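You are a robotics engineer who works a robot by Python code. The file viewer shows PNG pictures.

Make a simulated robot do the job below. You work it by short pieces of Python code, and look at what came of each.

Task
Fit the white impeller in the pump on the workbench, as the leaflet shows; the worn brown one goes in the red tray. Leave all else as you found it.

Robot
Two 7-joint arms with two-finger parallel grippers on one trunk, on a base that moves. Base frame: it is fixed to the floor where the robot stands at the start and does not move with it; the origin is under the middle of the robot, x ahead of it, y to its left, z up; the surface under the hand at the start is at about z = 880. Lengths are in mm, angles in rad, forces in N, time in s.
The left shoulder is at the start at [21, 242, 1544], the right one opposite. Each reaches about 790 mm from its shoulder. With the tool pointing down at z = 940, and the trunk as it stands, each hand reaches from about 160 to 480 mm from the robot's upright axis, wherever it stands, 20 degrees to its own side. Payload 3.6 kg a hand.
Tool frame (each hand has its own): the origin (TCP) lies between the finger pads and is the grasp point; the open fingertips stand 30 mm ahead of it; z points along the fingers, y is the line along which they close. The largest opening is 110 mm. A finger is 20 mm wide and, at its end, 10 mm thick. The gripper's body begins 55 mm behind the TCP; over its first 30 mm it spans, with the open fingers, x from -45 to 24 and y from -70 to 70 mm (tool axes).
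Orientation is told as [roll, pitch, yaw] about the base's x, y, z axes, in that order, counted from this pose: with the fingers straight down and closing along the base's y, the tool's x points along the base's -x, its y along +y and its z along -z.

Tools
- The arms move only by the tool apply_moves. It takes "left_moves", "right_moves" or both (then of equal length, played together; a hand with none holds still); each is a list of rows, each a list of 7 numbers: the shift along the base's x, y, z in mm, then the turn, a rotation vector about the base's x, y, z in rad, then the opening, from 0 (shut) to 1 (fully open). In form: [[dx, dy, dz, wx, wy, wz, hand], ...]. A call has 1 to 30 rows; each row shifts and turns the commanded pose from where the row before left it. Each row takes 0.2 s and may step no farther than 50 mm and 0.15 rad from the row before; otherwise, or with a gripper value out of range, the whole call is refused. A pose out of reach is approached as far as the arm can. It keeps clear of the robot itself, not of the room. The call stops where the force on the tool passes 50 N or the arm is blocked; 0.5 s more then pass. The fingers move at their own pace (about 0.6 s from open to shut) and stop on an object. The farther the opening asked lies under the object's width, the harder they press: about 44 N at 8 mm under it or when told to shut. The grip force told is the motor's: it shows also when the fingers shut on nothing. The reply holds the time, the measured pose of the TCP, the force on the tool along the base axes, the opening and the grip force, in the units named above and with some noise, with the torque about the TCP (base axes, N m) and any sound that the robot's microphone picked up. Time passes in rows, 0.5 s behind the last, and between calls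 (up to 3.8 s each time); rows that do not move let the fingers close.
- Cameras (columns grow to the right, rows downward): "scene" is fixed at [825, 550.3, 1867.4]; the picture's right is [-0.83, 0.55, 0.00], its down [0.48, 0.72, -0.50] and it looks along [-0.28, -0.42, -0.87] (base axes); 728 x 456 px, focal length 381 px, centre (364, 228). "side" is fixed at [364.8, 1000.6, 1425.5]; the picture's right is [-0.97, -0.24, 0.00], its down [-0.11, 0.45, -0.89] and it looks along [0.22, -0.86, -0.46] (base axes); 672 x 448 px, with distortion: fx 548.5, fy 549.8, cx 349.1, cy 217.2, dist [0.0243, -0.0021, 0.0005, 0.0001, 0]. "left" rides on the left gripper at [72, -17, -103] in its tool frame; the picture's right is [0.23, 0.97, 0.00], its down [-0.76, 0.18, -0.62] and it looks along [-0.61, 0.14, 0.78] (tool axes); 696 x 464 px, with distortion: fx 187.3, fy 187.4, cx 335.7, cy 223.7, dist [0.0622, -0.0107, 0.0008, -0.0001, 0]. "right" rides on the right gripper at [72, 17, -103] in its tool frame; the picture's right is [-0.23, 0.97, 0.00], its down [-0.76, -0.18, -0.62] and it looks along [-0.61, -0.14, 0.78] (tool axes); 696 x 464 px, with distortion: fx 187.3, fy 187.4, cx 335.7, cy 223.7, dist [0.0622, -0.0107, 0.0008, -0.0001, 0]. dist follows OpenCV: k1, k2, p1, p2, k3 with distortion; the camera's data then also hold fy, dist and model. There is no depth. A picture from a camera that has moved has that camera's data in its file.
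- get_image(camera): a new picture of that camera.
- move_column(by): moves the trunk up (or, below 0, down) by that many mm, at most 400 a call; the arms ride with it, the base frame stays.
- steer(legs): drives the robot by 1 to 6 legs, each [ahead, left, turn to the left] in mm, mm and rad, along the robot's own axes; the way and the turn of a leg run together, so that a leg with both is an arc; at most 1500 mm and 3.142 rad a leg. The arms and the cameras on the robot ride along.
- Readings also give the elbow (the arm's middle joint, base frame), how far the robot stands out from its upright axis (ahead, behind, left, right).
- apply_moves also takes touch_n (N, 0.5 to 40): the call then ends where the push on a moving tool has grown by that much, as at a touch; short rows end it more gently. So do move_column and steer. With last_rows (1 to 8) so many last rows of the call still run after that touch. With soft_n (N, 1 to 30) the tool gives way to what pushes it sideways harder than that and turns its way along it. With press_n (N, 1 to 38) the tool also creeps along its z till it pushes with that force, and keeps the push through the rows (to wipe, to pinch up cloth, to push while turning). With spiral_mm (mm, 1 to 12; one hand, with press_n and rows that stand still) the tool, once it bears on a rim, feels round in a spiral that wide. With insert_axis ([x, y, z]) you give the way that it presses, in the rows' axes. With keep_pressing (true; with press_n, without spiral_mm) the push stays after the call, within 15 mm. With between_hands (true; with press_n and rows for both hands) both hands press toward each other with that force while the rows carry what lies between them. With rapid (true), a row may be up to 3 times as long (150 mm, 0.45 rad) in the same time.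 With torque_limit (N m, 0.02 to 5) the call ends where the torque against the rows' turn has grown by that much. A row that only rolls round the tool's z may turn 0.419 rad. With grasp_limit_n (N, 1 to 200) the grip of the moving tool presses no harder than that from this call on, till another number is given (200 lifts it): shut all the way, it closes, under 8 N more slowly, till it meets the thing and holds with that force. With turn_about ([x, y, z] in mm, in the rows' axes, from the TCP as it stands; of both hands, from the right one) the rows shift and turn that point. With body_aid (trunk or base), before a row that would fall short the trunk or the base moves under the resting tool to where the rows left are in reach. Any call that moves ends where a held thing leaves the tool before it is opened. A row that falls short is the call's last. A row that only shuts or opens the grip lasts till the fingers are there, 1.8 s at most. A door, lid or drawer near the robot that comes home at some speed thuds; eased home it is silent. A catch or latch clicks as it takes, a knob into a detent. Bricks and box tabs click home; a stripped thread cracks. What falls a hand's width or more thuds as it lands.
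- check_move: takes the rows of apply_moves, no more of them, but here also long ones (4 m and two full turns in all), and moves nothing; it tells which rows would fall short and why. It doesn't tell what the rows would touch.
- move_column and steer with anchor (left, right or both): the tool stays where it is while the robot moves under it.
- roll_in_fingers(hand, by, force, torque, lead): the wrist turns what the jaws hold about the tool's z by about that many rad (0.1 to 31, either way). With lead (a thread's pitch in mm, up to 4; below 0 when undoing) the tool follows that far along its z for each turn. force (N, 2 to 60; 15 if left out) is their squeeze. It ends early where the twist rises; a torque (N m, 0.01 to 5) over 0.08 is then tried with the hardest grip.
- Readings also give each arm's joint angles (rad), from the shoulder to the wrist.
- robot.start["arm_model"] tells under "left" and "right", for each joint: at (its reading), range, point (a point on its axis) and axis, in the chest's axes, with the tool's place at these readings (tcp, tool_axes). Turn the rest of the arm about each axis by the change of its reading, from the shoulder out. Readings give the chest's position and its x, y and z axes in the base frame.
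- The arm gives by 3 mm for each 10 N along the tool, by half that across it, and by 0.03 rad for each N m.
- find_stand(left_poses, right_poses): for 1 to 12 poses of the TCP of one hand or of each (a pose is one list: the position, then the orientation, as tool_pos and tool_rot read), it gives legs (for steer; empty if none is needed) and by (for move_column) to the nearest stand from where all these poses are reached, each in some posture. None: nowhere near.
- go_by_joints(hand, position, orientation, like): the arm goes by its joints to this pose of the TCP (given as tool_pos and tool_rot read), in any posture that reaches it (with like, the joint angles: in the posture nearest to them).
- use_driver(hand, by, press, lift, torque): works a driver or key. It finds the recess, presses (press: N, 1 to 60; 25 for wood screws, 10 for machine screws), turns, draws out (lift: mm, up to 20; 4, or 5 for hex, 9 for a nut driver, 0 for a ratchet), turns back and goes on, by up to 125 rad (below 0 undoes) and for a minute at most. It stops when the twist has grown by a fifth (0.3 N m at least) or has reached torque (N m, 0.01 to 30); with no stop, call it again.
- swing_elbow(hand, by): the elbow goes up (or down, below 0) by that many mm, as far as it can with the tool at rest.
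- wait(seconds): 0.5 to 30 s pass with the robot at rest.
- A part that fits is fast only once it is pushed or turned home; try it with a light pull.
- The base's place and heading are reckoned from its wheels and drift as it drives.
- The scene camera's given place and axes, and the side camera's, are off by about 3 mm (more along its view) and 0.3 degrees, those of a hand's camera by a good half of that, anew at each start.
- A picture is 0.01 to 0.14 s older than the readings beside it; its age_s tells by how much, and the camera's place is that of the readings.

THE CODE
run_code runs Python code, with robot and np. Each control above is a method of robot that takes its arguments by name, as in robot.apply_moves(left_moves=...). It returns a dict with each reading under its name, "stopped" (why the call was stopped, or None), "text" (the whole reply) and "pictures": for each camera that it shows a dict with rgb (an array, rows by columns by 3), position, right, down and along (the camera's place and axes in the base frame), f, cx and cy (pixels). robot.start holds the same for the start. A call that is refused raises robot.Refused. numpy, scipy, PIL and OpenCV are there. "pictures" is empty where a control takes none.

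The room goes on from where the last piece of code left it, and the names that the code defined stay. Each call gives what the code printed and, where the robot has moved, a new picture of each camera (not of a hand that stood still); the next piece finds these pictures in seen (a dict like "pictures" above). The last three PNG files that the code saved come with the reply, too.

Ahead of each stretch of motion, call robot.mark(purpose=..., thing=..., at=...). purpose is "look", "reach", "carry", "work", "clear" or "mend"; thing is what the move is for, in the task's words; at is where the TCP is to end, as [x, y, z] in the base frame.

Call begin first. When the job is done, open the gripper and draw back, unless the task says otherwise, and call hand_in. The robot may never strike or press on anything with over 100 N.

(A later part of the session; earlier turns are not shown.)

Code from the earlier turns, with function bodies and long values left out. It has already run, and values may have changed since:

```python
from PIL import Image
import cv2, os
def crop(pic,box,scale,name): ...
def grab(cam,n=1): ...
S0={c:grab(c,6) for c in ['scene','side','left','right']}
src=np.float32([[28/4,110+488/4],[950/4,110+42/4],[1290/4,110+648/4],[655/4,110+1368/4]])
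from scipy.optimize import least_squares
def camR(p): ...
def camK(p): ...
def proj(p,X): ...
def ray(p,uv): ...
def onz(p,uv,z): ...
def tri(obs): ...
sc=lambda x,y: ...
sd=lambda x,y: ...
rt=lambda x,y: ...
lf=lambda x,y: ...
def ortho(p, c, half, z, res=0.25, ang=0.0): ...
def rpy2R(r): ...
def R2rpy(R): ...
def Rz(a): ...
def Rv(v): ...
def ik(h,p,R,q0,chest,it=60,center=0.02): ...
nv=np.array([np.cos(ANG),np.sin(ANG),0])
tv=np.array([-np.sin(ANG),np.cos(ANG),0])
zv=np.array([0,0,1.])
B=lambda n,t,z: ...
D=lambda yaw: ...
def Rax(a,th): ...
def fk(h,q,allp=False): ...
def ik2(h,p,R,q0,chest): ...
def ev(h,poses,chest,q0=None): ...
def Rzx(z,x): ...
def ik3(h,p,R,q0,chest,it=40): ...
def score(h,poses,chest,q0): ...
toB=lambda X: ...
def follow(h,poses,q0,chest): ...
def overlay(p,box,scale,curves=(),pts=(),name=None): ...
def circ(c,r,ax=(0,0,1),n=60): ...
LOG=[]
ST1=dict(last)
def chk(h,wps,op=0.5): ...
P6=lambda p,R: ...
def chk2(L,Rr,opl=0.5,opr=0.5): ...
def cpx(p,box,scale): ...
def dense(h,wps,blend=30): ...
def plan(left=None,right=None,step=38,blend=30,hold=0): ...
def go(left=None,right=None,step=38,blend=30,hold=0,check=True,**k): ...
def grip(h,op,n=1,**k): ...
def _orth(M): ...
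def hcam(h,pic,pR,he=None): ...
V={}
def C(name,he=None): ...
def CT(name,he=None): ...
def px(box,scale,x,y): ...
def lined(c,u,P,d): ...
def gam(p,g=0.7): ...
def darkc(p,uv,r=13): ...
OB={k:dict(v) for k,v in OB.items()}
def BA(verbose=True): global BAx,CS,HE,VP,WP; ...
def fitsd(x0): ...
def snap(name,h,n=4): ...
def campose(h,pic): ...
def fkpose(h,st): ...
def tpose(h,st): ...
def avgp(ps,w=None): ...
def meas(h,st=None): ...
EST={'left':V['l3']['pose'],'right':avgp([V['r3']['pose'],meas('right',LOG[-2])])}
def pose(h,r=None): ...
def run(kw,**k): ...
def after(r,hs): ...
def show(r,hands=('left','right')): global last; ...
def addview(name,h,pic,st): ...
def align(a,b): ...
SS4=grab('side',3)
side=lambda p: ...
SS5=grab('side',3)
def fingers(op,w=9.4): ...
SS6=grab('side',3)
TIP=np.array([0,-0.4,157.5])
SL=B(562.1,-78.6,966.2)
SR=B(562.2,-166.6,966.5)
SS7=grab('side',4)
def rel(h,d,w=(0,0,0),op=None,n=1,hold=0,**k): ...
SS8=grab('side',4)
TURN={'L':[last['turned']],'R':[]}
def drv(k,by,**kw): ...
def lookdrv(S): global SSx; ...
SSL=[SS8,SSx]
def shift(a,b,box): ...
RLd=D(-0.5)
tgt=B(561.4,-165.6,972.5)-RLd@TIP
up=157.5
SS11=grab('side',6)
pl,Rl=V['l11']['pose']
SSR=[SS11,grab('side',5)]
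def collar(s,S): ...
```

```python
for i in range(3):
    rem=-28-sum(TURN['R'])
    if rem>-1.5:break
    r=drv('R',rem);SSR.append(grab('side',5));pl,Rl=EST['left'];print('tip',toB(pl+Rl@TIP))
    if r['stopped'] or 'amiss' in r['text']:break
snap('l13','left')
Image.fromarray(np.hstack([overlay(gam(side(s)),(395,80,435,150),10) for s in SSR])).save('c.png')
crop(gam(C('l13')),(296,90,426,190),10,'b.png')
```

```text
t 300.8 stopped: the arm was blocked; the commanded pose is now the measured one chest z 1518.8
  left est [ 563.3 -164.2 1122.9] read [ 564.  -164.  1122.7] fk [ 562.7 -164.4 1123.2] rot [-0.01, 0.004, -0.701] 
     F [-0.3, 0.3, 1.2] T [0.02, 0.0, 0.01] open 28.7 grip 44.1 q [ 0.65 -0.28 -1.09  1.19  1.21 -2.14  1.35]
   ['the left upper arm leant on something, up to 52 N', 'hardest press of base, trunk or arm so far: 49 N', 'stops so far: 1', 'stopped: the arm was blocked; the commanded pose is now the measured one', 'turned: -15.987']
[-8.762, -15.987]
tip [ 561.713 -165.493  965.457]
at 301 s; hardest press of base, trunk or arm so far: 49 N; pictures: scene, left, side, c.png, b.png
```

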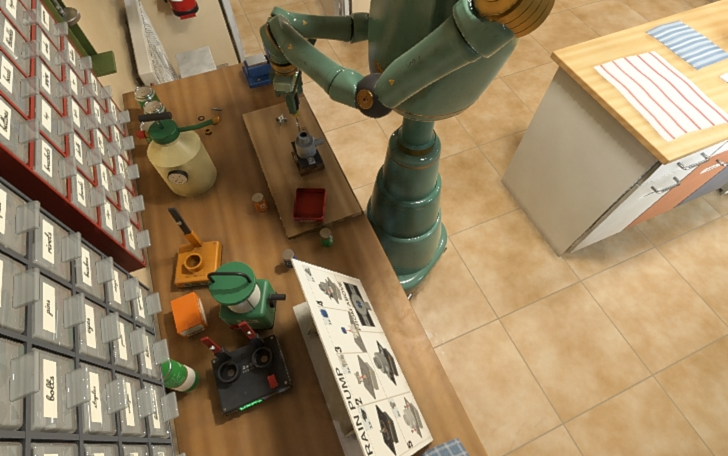

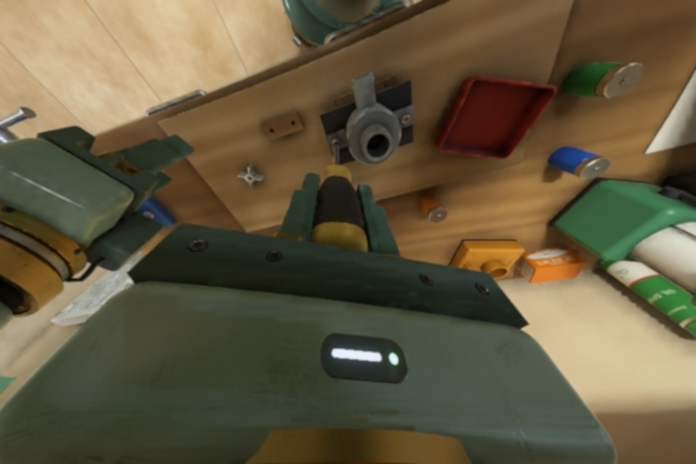

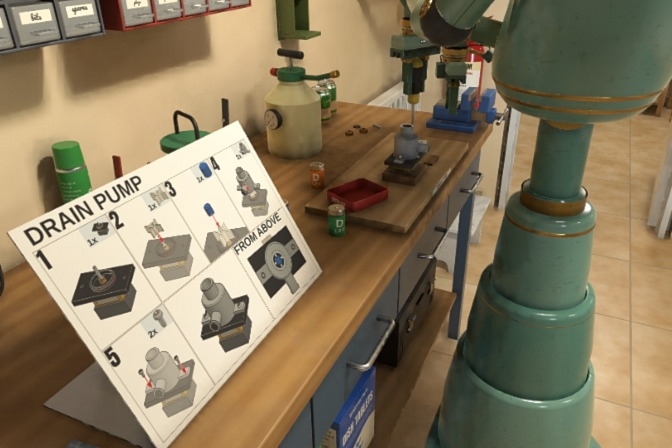

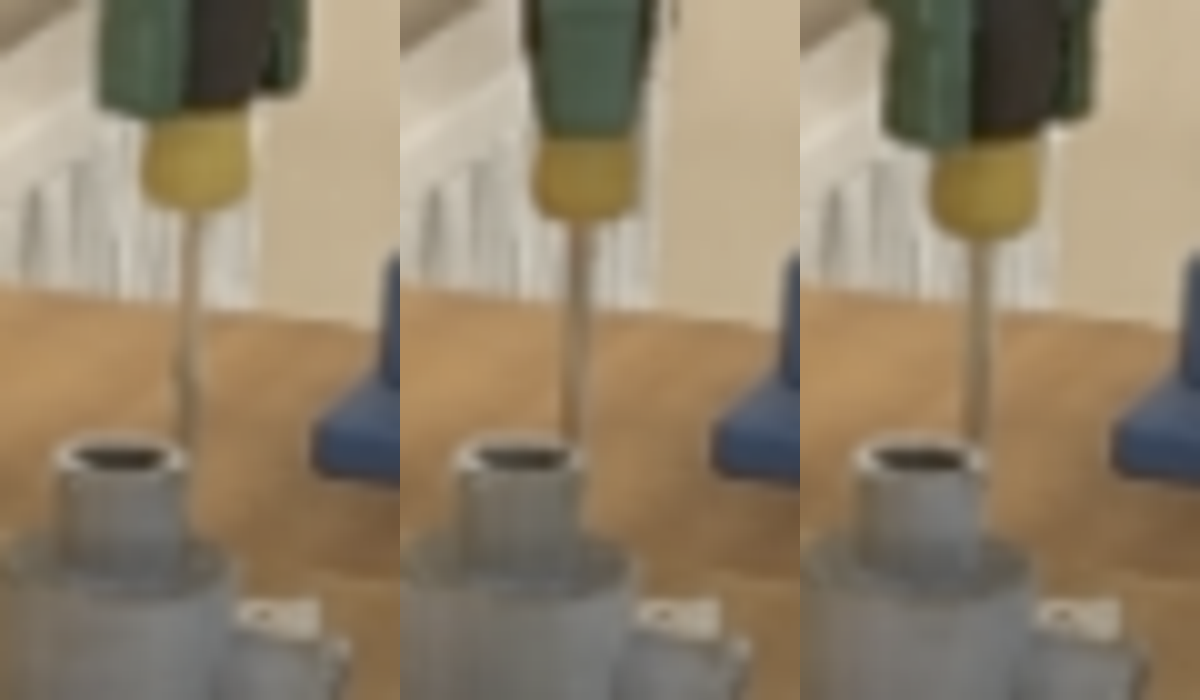

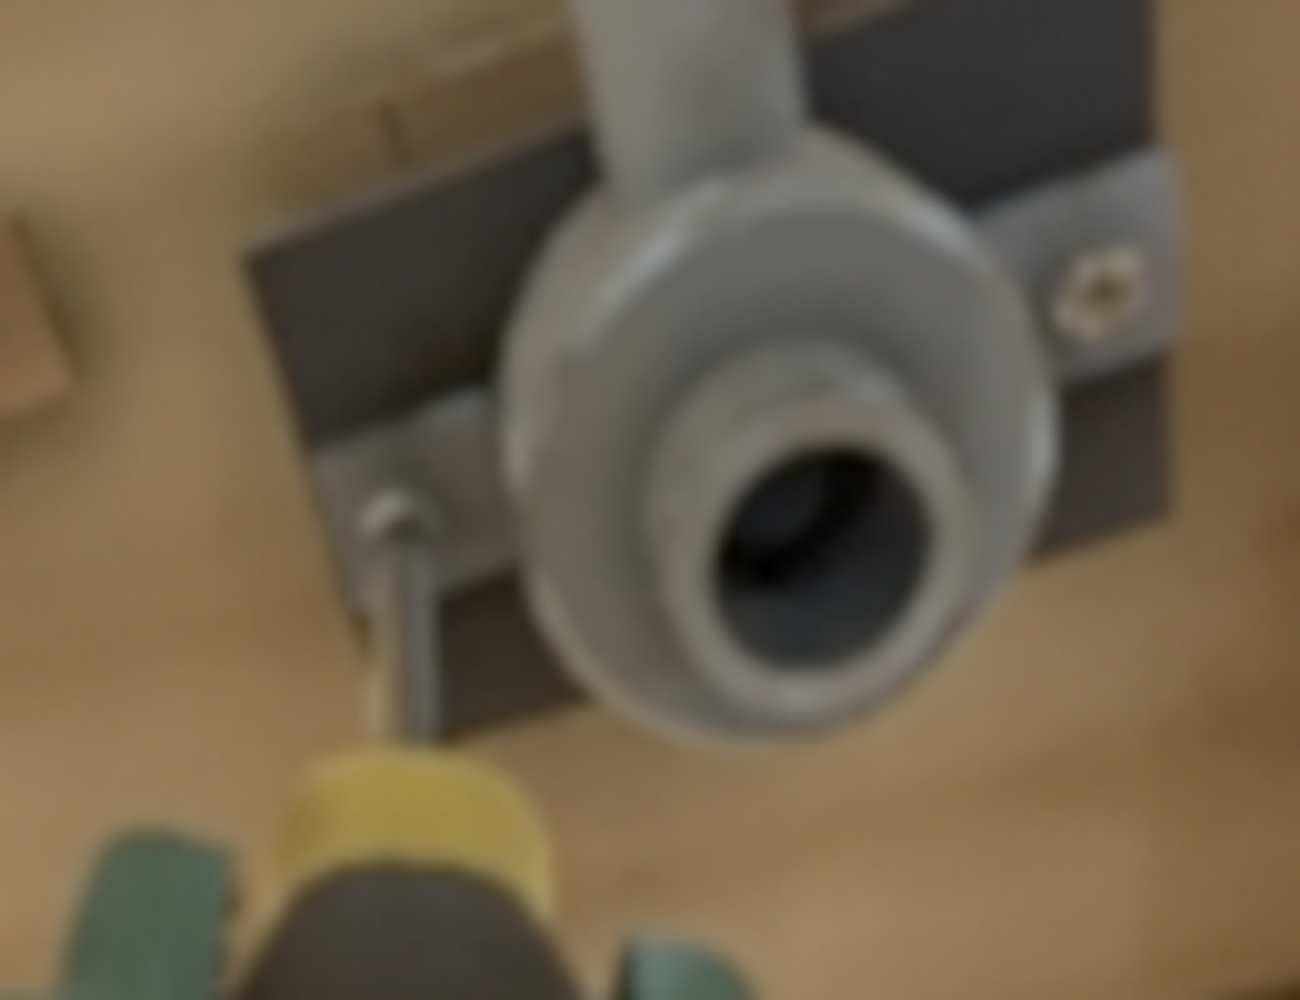

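```python
def ont(p,uv,t):
    v=ray(p,uv);o=np.asarray(p['position']);return o+v*(t-o@tv)/(v@tv)
c=C('r3')
for u in [(517,1053),(722,1032),(478,1021),(683,998),(932,965),(850,914)]:print(toB(ont(c,px((395,0),4.5,*u),-176.6)))
print(toB(onz(c,px((395,0),4.5,735,408),909)))
W,H=3200,2260
M=cv2.getPerspectiveTransform(src,np.float32([[0,0],[W,0],[W,H],[0,H]]))
avg=np.mean([s['rgbf'] for s in [S0['side'],SS4,SS5,SS6,SS7,SS8,SS11]],0)
im=cv2.warpPerspective(avg,M,(W,H),flags=cv2.INTER_LANCZOS4)
Image.fromarray(np.clip(im[1190:1950,150:850],0,255).astype(np.uint8)).resize((1050,1140)).save('a.png')
for s in LOG[-9:]:
    cR=np.array(s['chest axes']);print(s['time'],np.round(s['left_joint angles'],2),cR@(np.array(s['left_elbow'])-s['chest position']))
print(np.array(ST1['chest axes'])@(np.array(ST1['left_elbow'])-ST1['chest position']))
```

```text
[ 571.426 -176.6    963.634]
[ 552.283 -176.6    963.742]
[ 571.693 -176.6    957.949]
[ 551.409 -176.6    957.963]
[ 527.75  -176.6    957.229]
[ 526.454 -176.6    947.203]
[ 531.236 -224.601  909.   ]
24.8 [ 0.82 -0.02 -1.03  1.28  1.41 -2.12  0.5 ] [ 258.56   212.332 -199.429]
26.7 [ 0.66  0.02 -1.14  1.56  1.44 -2.27  1.03] [ 222.297  224.735 -236.335]
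27.3 [ 0.66  0.02 -1.14  1.55  1.43 -2.26  1.01] [ 219.046  223.244 -240.025]
82.5 [ 0.66  0.02 -1.15  1.55  1.42 -2.24  2.48] [ 219.299  222.325 -241.367]
127.6 [ 0.78  0.07 -1.29  1.56  1.48 -2.11  2.22] [ 244.649  238.667 -216.056]
179.2 [ 0.88  0.09 -1.42  1.54  1.52 -1.98  1.62] [ 262.831  238.233 -195.925]
181.7 [ 0.91 -0.2  -1.43  1.21  1.48 -1.92  1.48] [ 258.794  151.768 -181.372]
246.8 [ 0.72 -0.25 -1.17  1.2   1.3  -2.11  2.2 ] [ 222.305  137.142 -214.038]
300.8 [ 0.65 -0.28 -1.09  1.19  1.21 -2.14  1.35] [ 210.625  133.338 -226.108]
[ 161.039  181.814 -270.29 ]
at 301 s; hardest press of base, trunk or arm so far: 49 N; pictures: a.png
```

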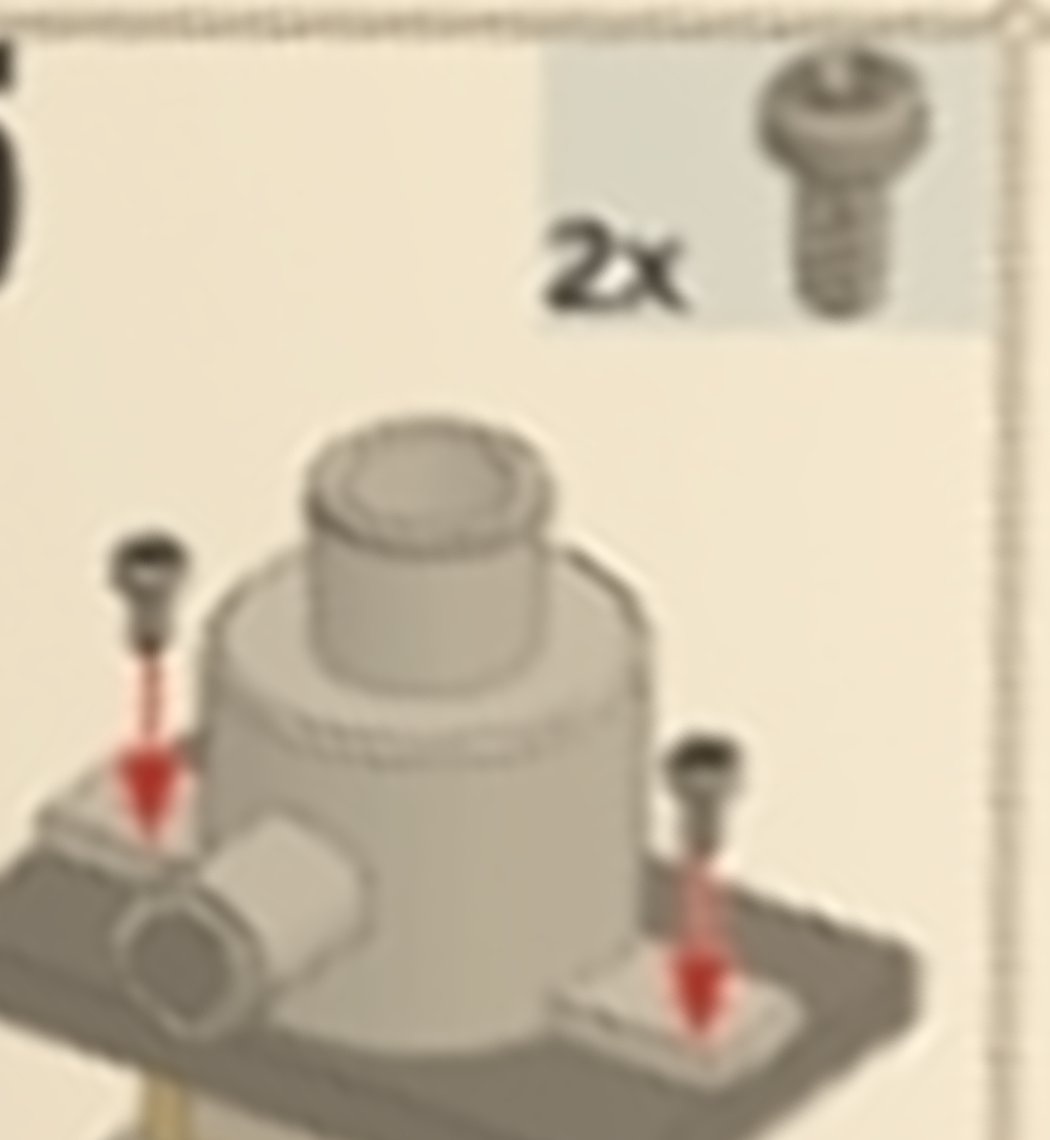

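```python
FELT_R=EST['left']
def elbow(h):
    cR=np.array(last['chest axes']);return (cR@(np.array(last[h+'_elbow'])-last['chest position'])).round()
robot.mark(purpose='mend',thing='right screw of the pump',at=EST['left'][0].round(1).tolist())
r=after(robot.swing_elbow(hand='left',by=100),['left']);print(elbow('left'))
if elbow('left')[2]>-165 and not r['stopped']:
    robot.mark(purpose='work',thing='right screw of the pump',at=EST['left'][0].round(1).tolist())
    r=drv('R',-15.7);SSR.append(grab('side',5));pl,Rl=EST['left'];print('tip',toB(pl+Rl@TIP),elbow('left'))
snap('l14','left')
Image.fromarray(np.hstack([overlay(gam(side(s)),(395,80,435,150),10) for s in SSR])).save('c.png')
crop(gam(C('l14')),(296,90,426,190),10,'b.png')
```

```text
t 302.1 stopped: None chest z 1518.4
  left est [ 564.3 -164.  1123.3] read [ 564.4 -164.  1122.8] fk [ 564.3 -164.  1123.9] rot [-0.009, 0.003, -0.699] 
     F [0.4, 0.2, -1.8] T [-0.03, 0.04, 0.03] open 28.7 grip 44.1 q [ 1.17 -0.21 -1.78  1.19  1.7  -1.57  1.42]
   ['the left upper arm leant on something, up to 5 N', 'hardest press of base, trunk or arm so far: 49 N', 'stops so far: 1']
[ 294.  151. -124.]
t 351.7 stopped: None chest z 1518.6
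  left est [ 562.6 -164.3 1128.1] read [ 562.4 -164.6 1127.5] fk [ 562.9 -164.  1128.6] rot [-0.001, 0.007, 0.266] 
     F [0.5, 0.3, -0.6] T [0.0, 0.02, 0.01] open 28.7 grip 43.9 q [ 0.92 -0.2  -1.44  1.21  1.5  -1.9   2.41]
   ['hardest press of base, trunk or arm so far: 49 N', 'stops so far: 1', 'turned: -8.954']
[-8.762, -15.987, -8.954]
tip [ 561.946 -165.384  970.559] [ 260.  156. -179.]
at 352 s; hardest press of base, trunk or arm so far: 49 N; pictures: scene, left, side, c.png, b.png
```

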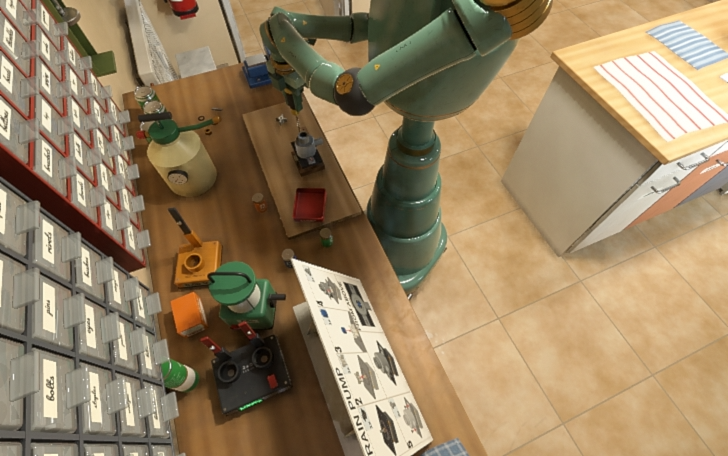

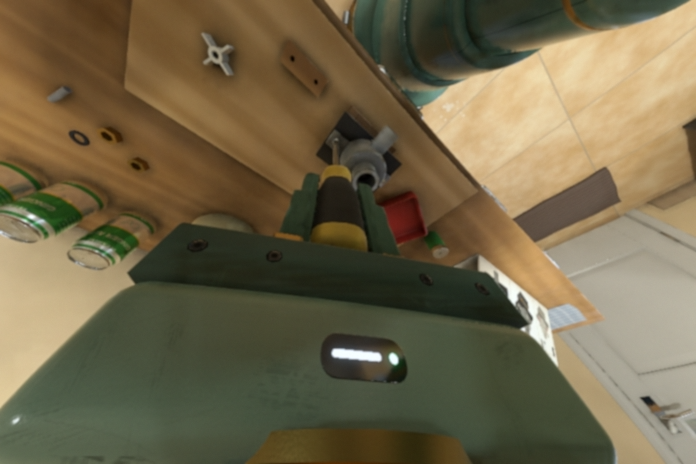

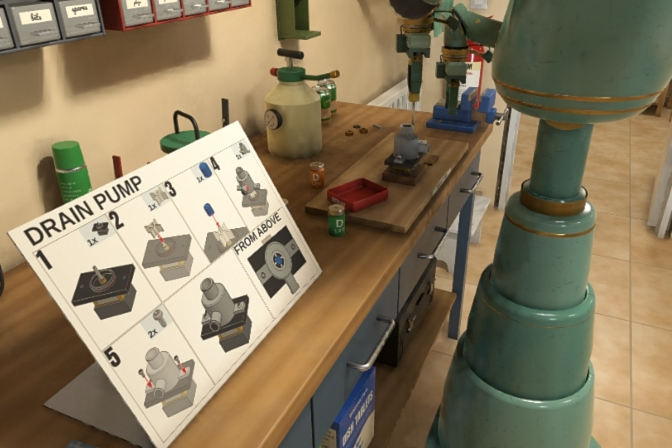

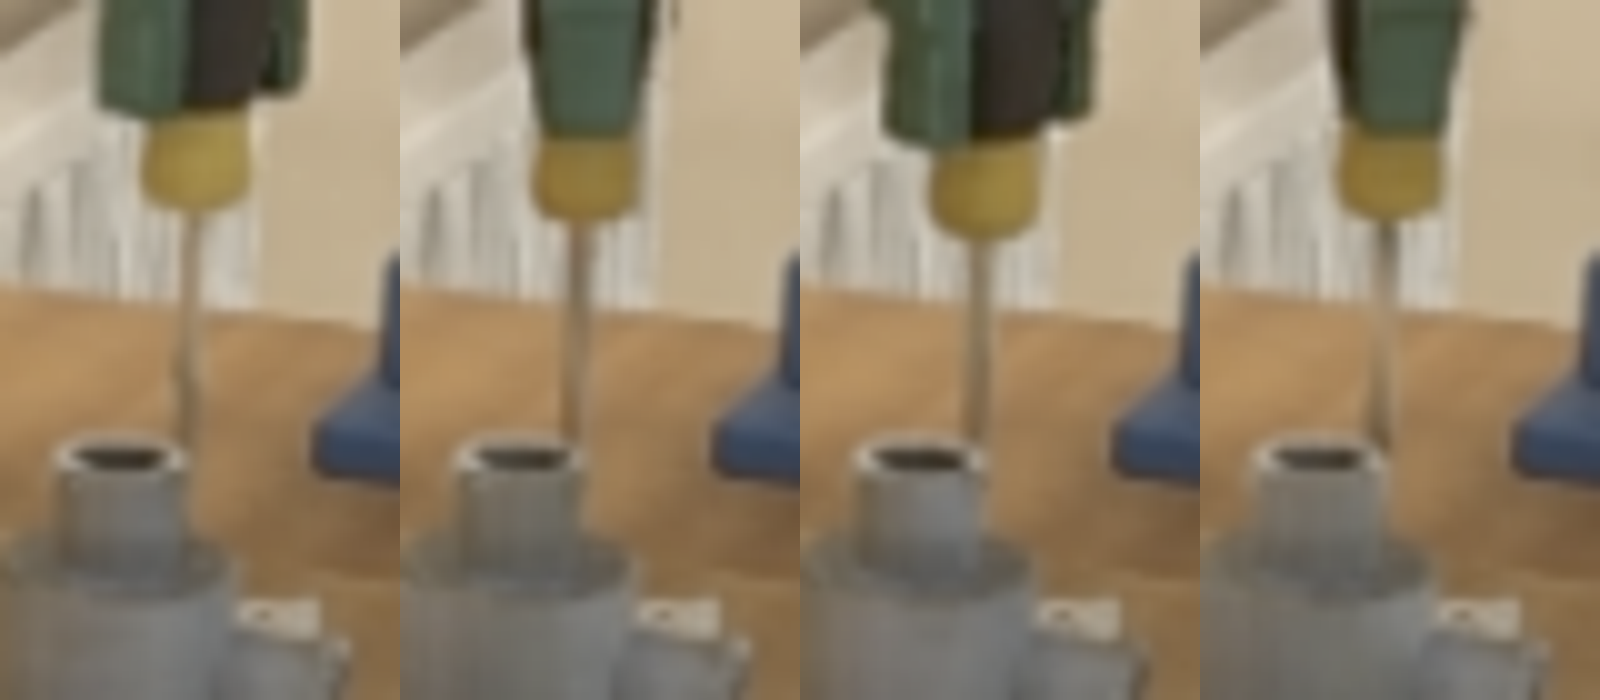

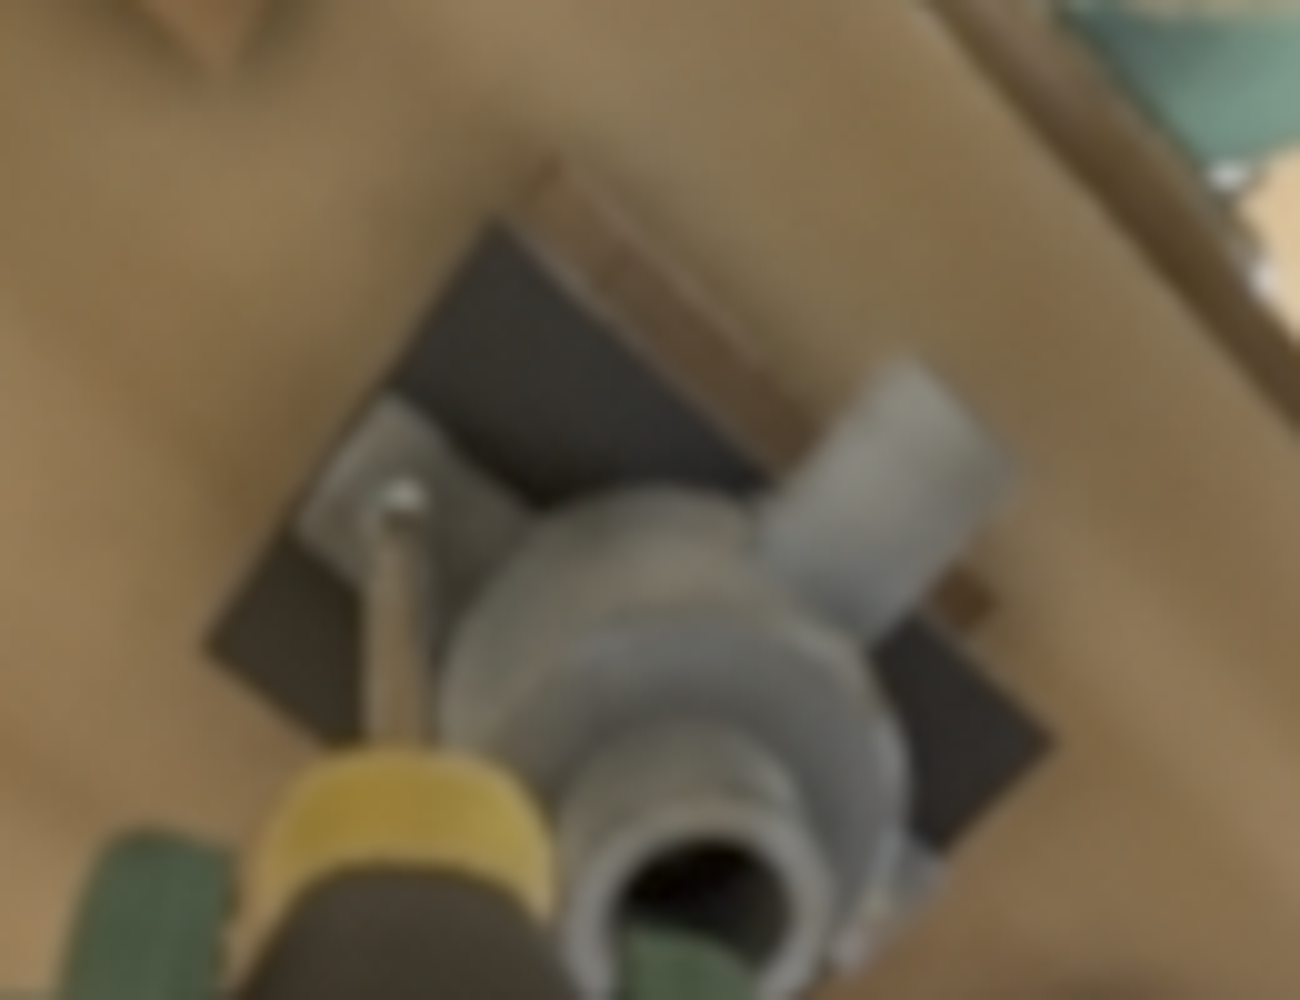

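```python
FELT_R2=EST['left'];pl,Rl=EST['left']
PC=B(562.0,-122.3,0)
RH=D(0.6);LP=(B(535,215,1200),D(-0.2))
robot.mark(purpose='reach',thing='pump housing',at=(PC+zv*1016).round(1).tolist())
kw=plan(left=[(pl+zv*85,Rl),LP],right=[(B(525,-335,1085),D(0.45),0.5),(B(555,-175,1085),RH,0.66),(PC+zv*1072,RH,0.66)],blend=18)
p,R=EST['right'];q=pl.copy()
for w,wl in zip(kw['right_moves'],kw['left_moves']):
    p=p+np.array(w[:3]);q=q+np.array(wl[:3]);print(toB(p).round(),toB(q-zv*157).round())
print(robot.check_move(**kw)['text'])
```

```text
[ 521. -348. 1042.] [ 563. -164.  983.]
[ 522. -344. 1057.] [ 563. -164. 1010.]
[ 524. -337. 1075.] [ 563. -164. 1044.]
[ 527. -324. 1084.] [ 561. -140. 1055.]
[ 531. -304. 1085.] [ 558. -105. 1054.]
[ 535. -284. 1085.] [ 556.  -70. 1053.]
[ 538. -264. 1085.] [ 553.  -35. 1052.]
[ 542. -244. 1085.] [ 551.    1. 1050.]
[ 546. -224. 1085.] [ 548.   36. 1049.]
[ 550. -204. 1085.] [ 546.   71. 1048.]
[ 553. -183. 1085.] [ 543.  106. 1047.]
[ 556. -164. 1082.] [ 540.  141. 1046.]
[ 559. -144. 1077.] [ 538.  176. 1044.]
[ 561. -129. 1074.] [ 536.  203. 1043.]
[ 562. -122. 1072.] [ 535.  215. 1043.]
every row is in reach
at 352 s; hardest press of base, trunk or arm so far: 49 N; pictures: scene, side
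```

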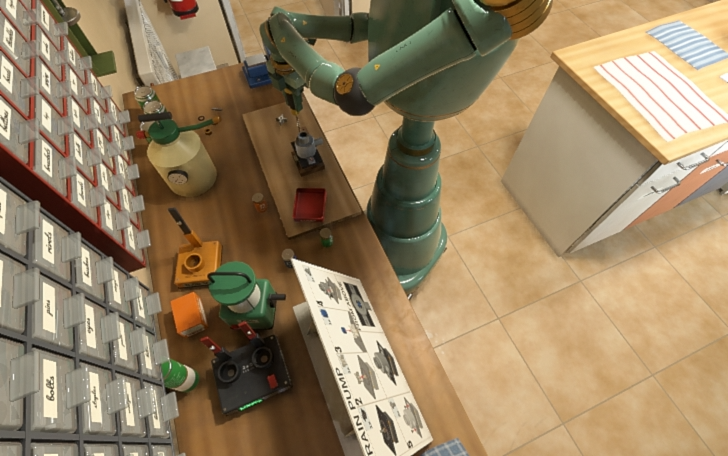

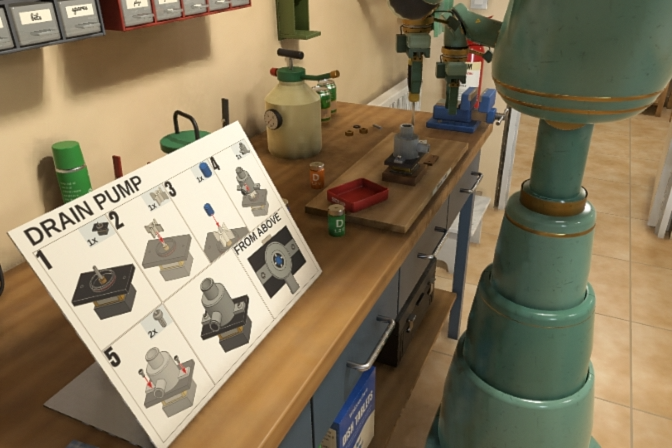

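```python
r=run(kw);print(elbow('left'),elbow('right'))
snap('r15','right');SS15=grab('side',4)
def rect(c,hn,ht,z): return np.array([c*[1,1,0]+B(a*hn,b*ht,z) for a,b in [(1,1),(1,0),(1,-1),(0,-1),(-1,-1),(-1,0),(-1,1),(0,1),(1,1)]])
def pumpmodel(c): return [rect(c,34,54,957),rect(c,10,54,963),circ(c+zv*1008,27),circ(c+zv*1028.4,14),circ(c+B(0,44,969),4),circ(c+B(0,-44,969),4)]
overlay(gam(C('r15')),(270,90,410,220),8,pumpmodel(PC),name='a.png');crop(gam(C('r15')),(270,90,410,220),8,'b.png')
```

```text
t 355.2 stopped: None chest z 1518.5
  left est [ 534.9  216.5 1200.2] read [ 535.1  217.  1200.3] fk [ 534.6  217.  1200.2] rot [-0.003, -0.004, -0.38] 
     F [-0.1, 0.5, -0.9] T [0.01, 0.05, -0.01] open 28.7 grip 43.6 q [ 0.72  1.03 -1.06  2.22  1.74 -1.97  1.51]
  right est [ 560.8 -120.6 1072.7] read [ 560.3 -120.3 1072.7] fk [ 560.4 -119.7 1073.1] rot [-0.003, -0.003, 0.427] 
     F [0.6, 0.7, -1.2] T [0.02, -0.03, 0.01] open 72.9 grip 0.1 q [ 0.12 -0.08 -0.44  1.71  2.25  2.33  2.13]
   ["left joints allow a turn about the tool's z of: [4.538, -1.396]", "right joints allow a turn about the tool's z of: [0.0, -5.585]", 'hardest press of base, trunk or arm so far: 49 N', 'stops so far: 1']
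[ 153.  495. -126.] [  82. -203. -305.]
at 355 s; hardest press of base, trunk or arm so far: 49 N; pictures: scene, right, left, side, a.png, b.png
```

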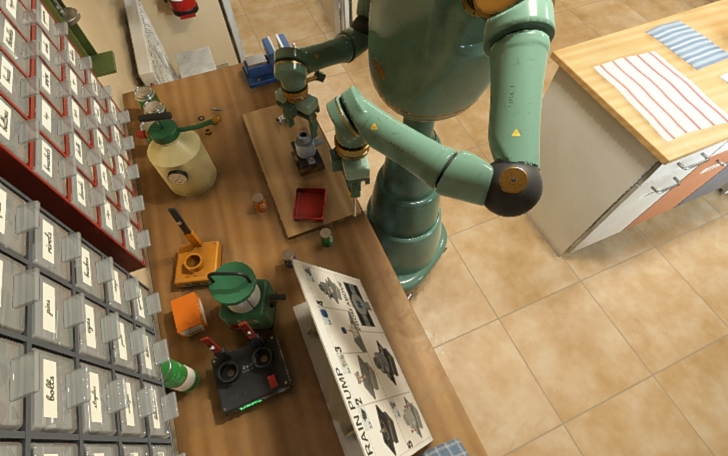

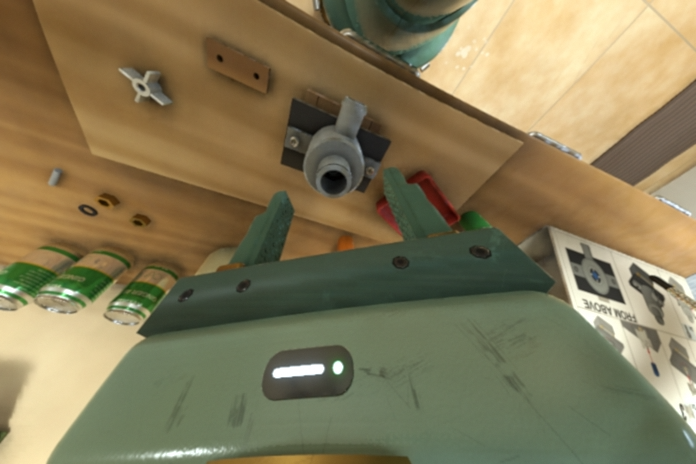

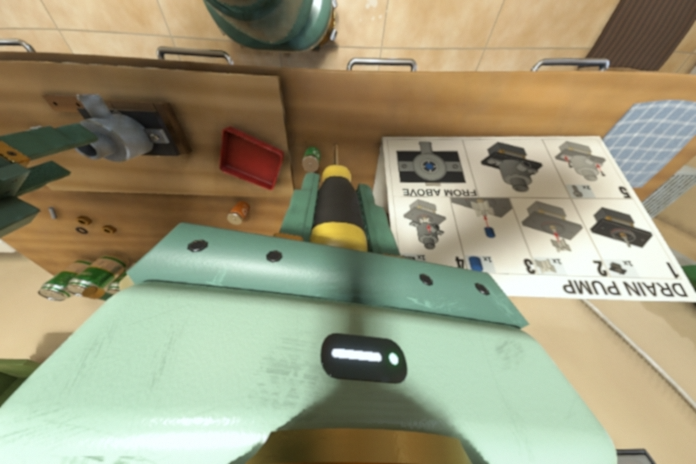

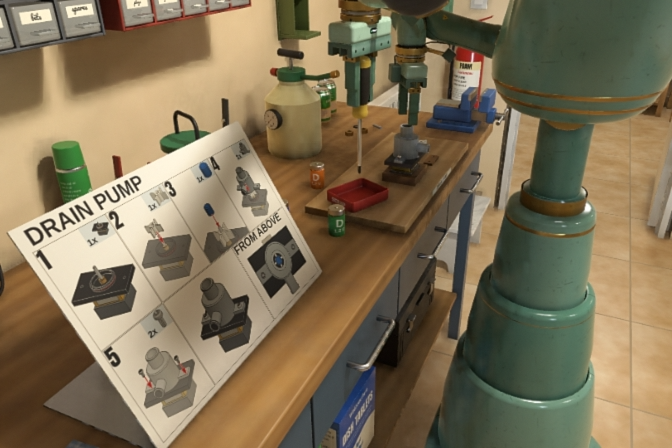

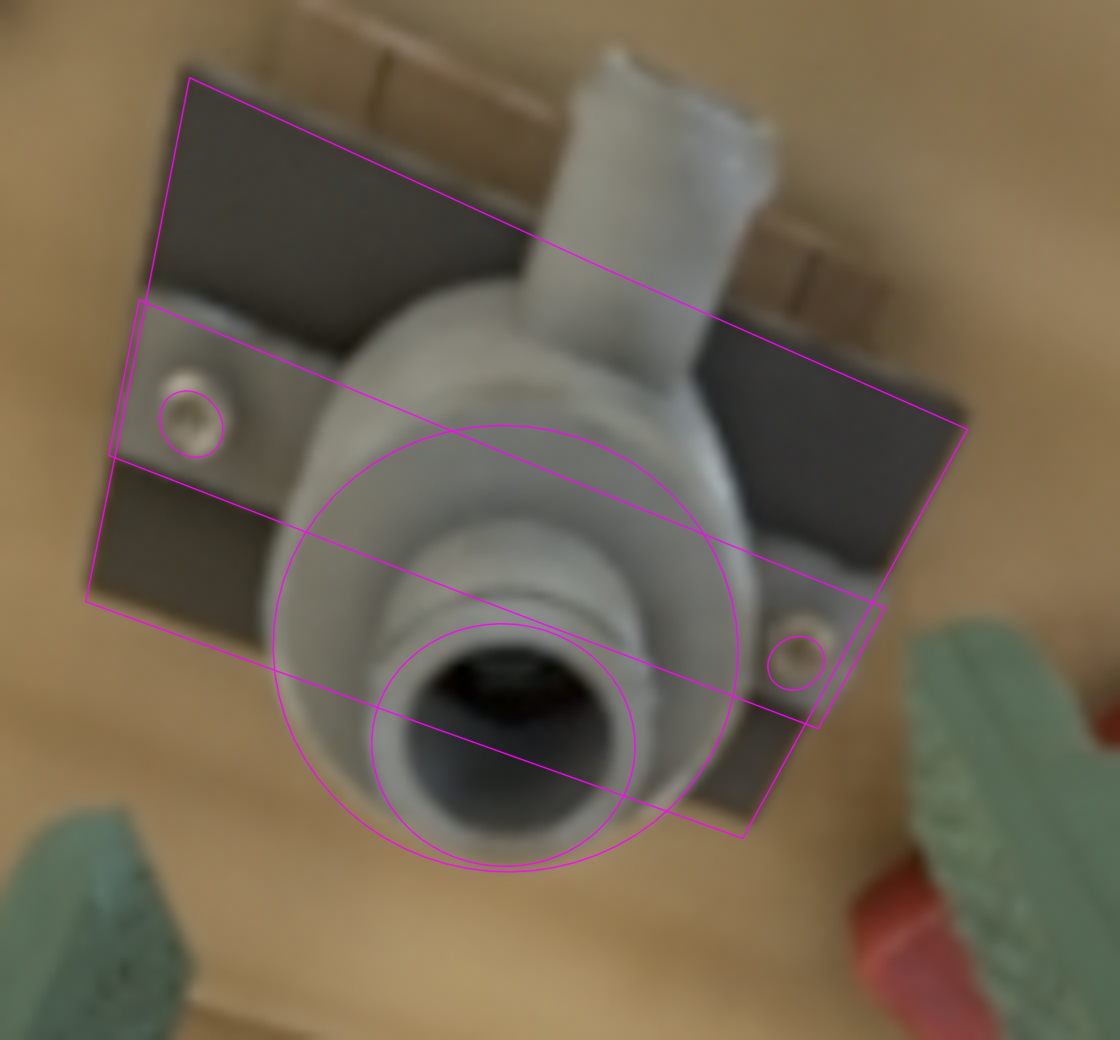

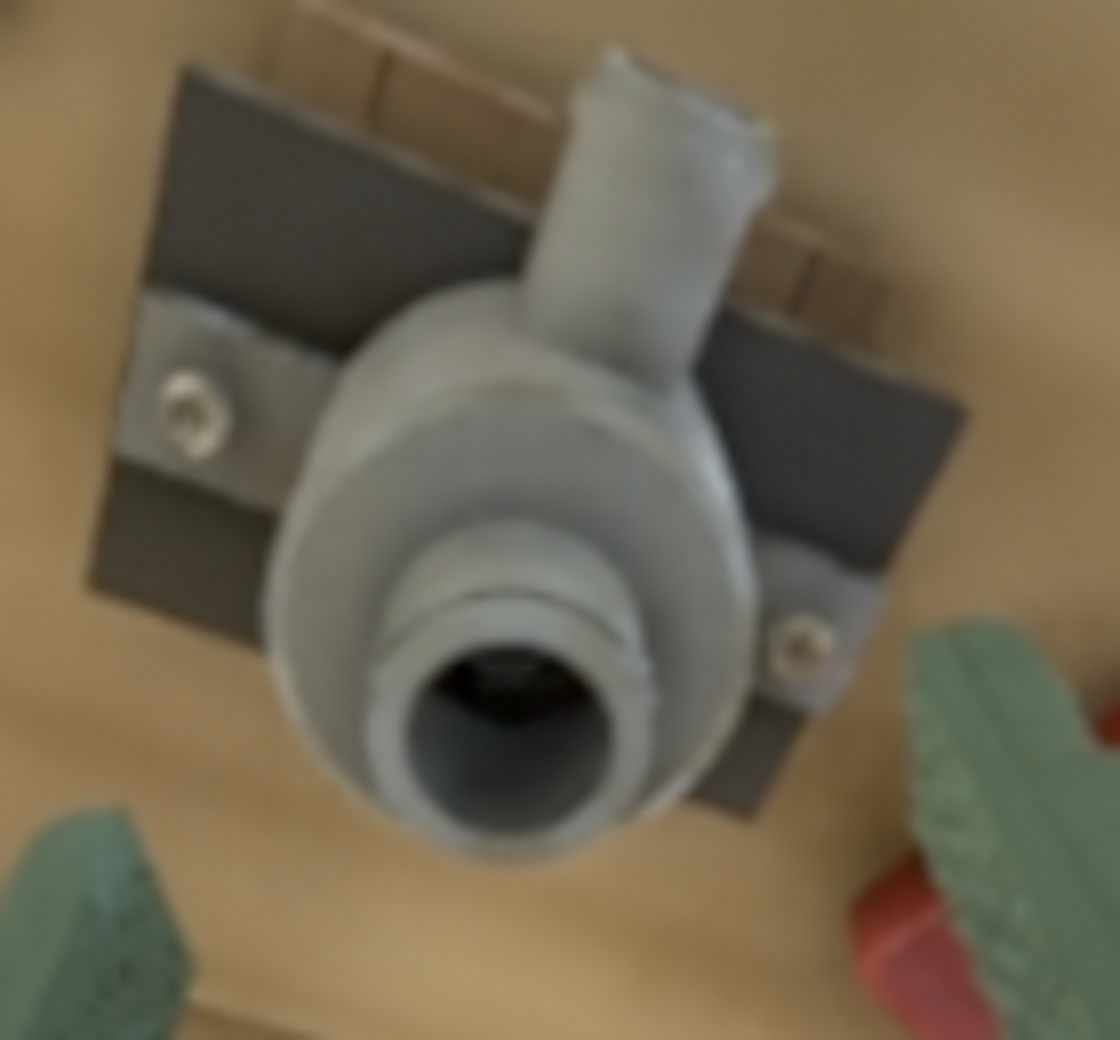

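```python
def chest(): return np.array(last['chest position'],float),_orth(np.array(last['chest axes']).T)
def ik_el(h,p,R,ez,q0,ch):
    cp,cR=ch;pc=cR.T@(p-cp);Rc=cR.T@R
    def f(q):
        pp,RR,ps,ax=fk(h,q,True);return np.r_[pc-pp,300*(Rc-RR).ravel(),0.05*(ps[3][2]-ez)]
    s=least_squares(f,q0);return s.x,fk(h,s.x,True)[2][3],np.linalg.norm(s.fun[:12])
q0=np.array([0.6,0.1,-1.0,1.5,2.5,2.2,2.1])
Rt=Rv(np.cross(-zv,(tv+nv)/1.414)*0.6)@D(0.9)
for dz in (0,-100):
  ch=chest();ch=(ch[0]+zv*dz,ch[1]);print('dz',dz)
  for nm_,p,R in [('up',PC+zv*1072,RH),('low',PC+zv*995,RH),('tray',B(610,25,945),Rt),('trayV',B(610,25,940),D(1.2)),('imp',B(587,-331,935),D(0.6)),('hpark',B(660,-265,960),RH)]:
    for ez in(-260,-200,-140):
        q,el,e=ik_el('right',p,R,ez,q0,ch);print(' ',nm_,q.round(2),el.round(),round(e,1))
b=(270,90)
OB['plateFR']['r15']=px(b,8,182,66);OB['plateBR']['r15']=px(b,8,88,586);OB['plateBL']['r15']=px(b,8,753,825);OB['inlet top']['r15']=px(b,8,509,741);OB['earBR']['r15']=px(b,8,113,455)
OB['plateFL']={'r15':px(b,8,971,410),'l7':px((296,110),13,395,30),'l8':px((296,110),13,818,185),'l14':px((296,90),10,1060,740)}
OB['plateBL'].update(l7=px((296,110),13,820,532),l8=px((296,110),13,402,697),l13=px((296,90),10,1174,519))
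OB['plateFR'].update(l13=px((296,90),10,241,255),l14=px((296,90),10,495,215),r3=px((395,0),4.5,932,965))
OB['plateBR'].update(l14=px((296,90),10,201,651))
OB['hole2']['r3']=px((395,0),4.5,735,408)
def blob(p,uv,r=4):
    a=p['rgbf'].sum(-1)
    for i in range(2):
        x,y=int(round(uv[0])),int(round(uv[1]));w=a[y-r:y+r+1,x-r:x+r+1];bg=np.median(np.r_[w[0],w[-1],w[:,0],w[:,-1]]);m=np.clip((bg-w)/(bg-w.min())-0.25,0,0.5);Y,X=np.mgrid[-r:r+1,-r:r+1]
        uv=np.array([x+(m*X).sum()/m.sum(),y+(m*Y).sum()/m.sum()])
    return uv
for v in ['r6','r15','l7','l9','l10','l11','l13','l14']:
    for k in['hole1','hole2']:OB[k][v]=blob(V[v]['pic'],proj(C(v),WP[k])[0],5 if v=='r15' else 4)
```

```text
dz 0
  up [ 0.49  0.34 -1.03  1.7   3.04  2.05  2.87] [ 175. -321. -260.] 0.0
  up [ 0.81  0.44 -1.46  1.7   3.47  1.74  3.28] [ 236. -348. -200.] 0.0
  up [ 1.1   0.42 -1.83  1.7   3.78  1.43  3.57] [ 281. -343. -140.] 0.0
  low [ 0.51  0.31 -1.18  1.44  3.23  1.68  3.05] [ 179. -312. -260.] 0.0
  low [ 0.86  0.36 -1.71  1.44  3.66  1.37  3.44] [ 246. -323. -200.] 0.0
  low [ 1.15  0.25 -2.16  1.44  4.01  1.03  3.75] [ 295. -295. -140.] 0.0
  tray [ 0.12 -0.57  0.2   0.96  2.83  0.74  1.87] [  79.  -77. -260.] 0.0
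  tray [ 0.42 -0.86  1.15  0.96  2.7   0.64  1.2 ] [ 121.  -23. -200.] 0.0
  tray [ 1.11 -0.61  2.86  0.96  2.85  0.43 -0.16] [ 240.  -70. -142.] 0.0
  trayV [ 0.71 -0.43 -1.06  0.2   3.35  1.13  2.39] [ 208.  -88. -198.] 13.1
  trayV [ 0.71 -0.43 -1.1   0.19  3.39  1.13  2.4 ] [ 208.  -87. -197.] 13.1
  trayV [ 0.68 -0.47 -0.58  0.18  2.89  1.14  2.33] [ 208.  -86. -196.] 13.1
  imp [ 0.31  0.53 -0.75  1.22  3.39  1.39  2.57] [ 124. -381. -260.] 0.0
  imp [ 0.69  0.68 -1.51  1.22  3.88  1.04  2.98] [ 187. -415. -200.] 0.0
  imp [ 1.11  0.55 -2.33  1.22  4.39  0.6   3.32] [ 259. -387. -140.] 0.0
  hpark [ 0.48  0.26 -0.63  0.97  3.2   1.52  2.45] [ 182. -305. -260.] 0.0
  hpark [ 0.82  0.44 -1.49  0.97  3.92  1.17  2.87] [ 236. -348. -200.] 0.0
  hpark [ 1.15  0.34 -2.28  0.97  4.64  0.75  3.08] [ 287. -324. -140.] 0.0
dz -100
  up [ 0.5   0.27 -0.83  1.93  2.56  2.73  2.37] [ 183. -303. -260.] 0.0
  up [ 0.78  0.44 -1.18  1.93  3.24  2.24  3.01] [ 235. -349. -200.] 0.0
  up [ 1.05  0.5  -1.49  1.93  3.61  1.9   3.35] [ 271. -364. -140.] 0.0
  low [ 0.49  0.33 -0.98  1.76  2.97  2.18  2.8 ] [ 176. -320. -260.] 0.0
  low [ 0.8   0.45 -1.39  1.76  3.42  1.84  3.23] [ 234. -351. -200.] 0.0
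  low [ 1.09  0.45 -1.75  1.76  3.74  1.54  3.52] [ 278. -351. -140.] 0.0
  tray [ 0.56  0.18 -1.31  1.45  3.15  1.07  3.25] [ 192. -269. -260.] 0.0
  tray [ 0.89  0.19 -1.77  1.45  3.29  0.93  3.73] [ 259. -272. -200.] 0.0
  tray [ 0.35 -1.13  1.    1.45  2.51  0.94  1.19] [  88.   30. -140.] 0.0
  trayV [ 0.46 -0.35 -0.61  0.96  2.55  1.85  2.05] [ 169. -119. -247.] 0.0
  trayV [ 0.85 -0.12 -1.45  0.96  3.52  1.59  2.6 ] [ 251. -175. -200.] 0.0
  trayV [ 1.13 -0.16 -1.99  0.96  4.17  1.24  2.87] [ 289. -165. -140.] 0.0
  imp [ 0.2   0.57 -0.48  1.62  3.14  1.87  2.38] [  98. -397. -260.] 0.0
  imp [ 0.48  0.81 -0.99  1.62  3.54  1.56  2.78] [ 141. -450. -200.] 0.0
  imp [ 0.88  0.88 -1.59  1.62  3.85  1.25  3.08] [ 189. -464. -140.] 0.0
  hpark [ 0.44  0.34 -0.52  1.4   2.97  2.    2.3 ] [ 169. -331. -260.] 0.0
  hpark [ 0.71  0.58 -1.08  1.4   3.53  1.67  2.74] [ 209. -390. -200.] 0.0
  hpark [ 1.02  0.64 -1.6   1.4   3.93  1.36  3.01] [ 248. -404. -140.] 0.0
at 355 s; hardest press of base, trunk or arm so far: 49 N; pictures: none, as the robot has not moved
```

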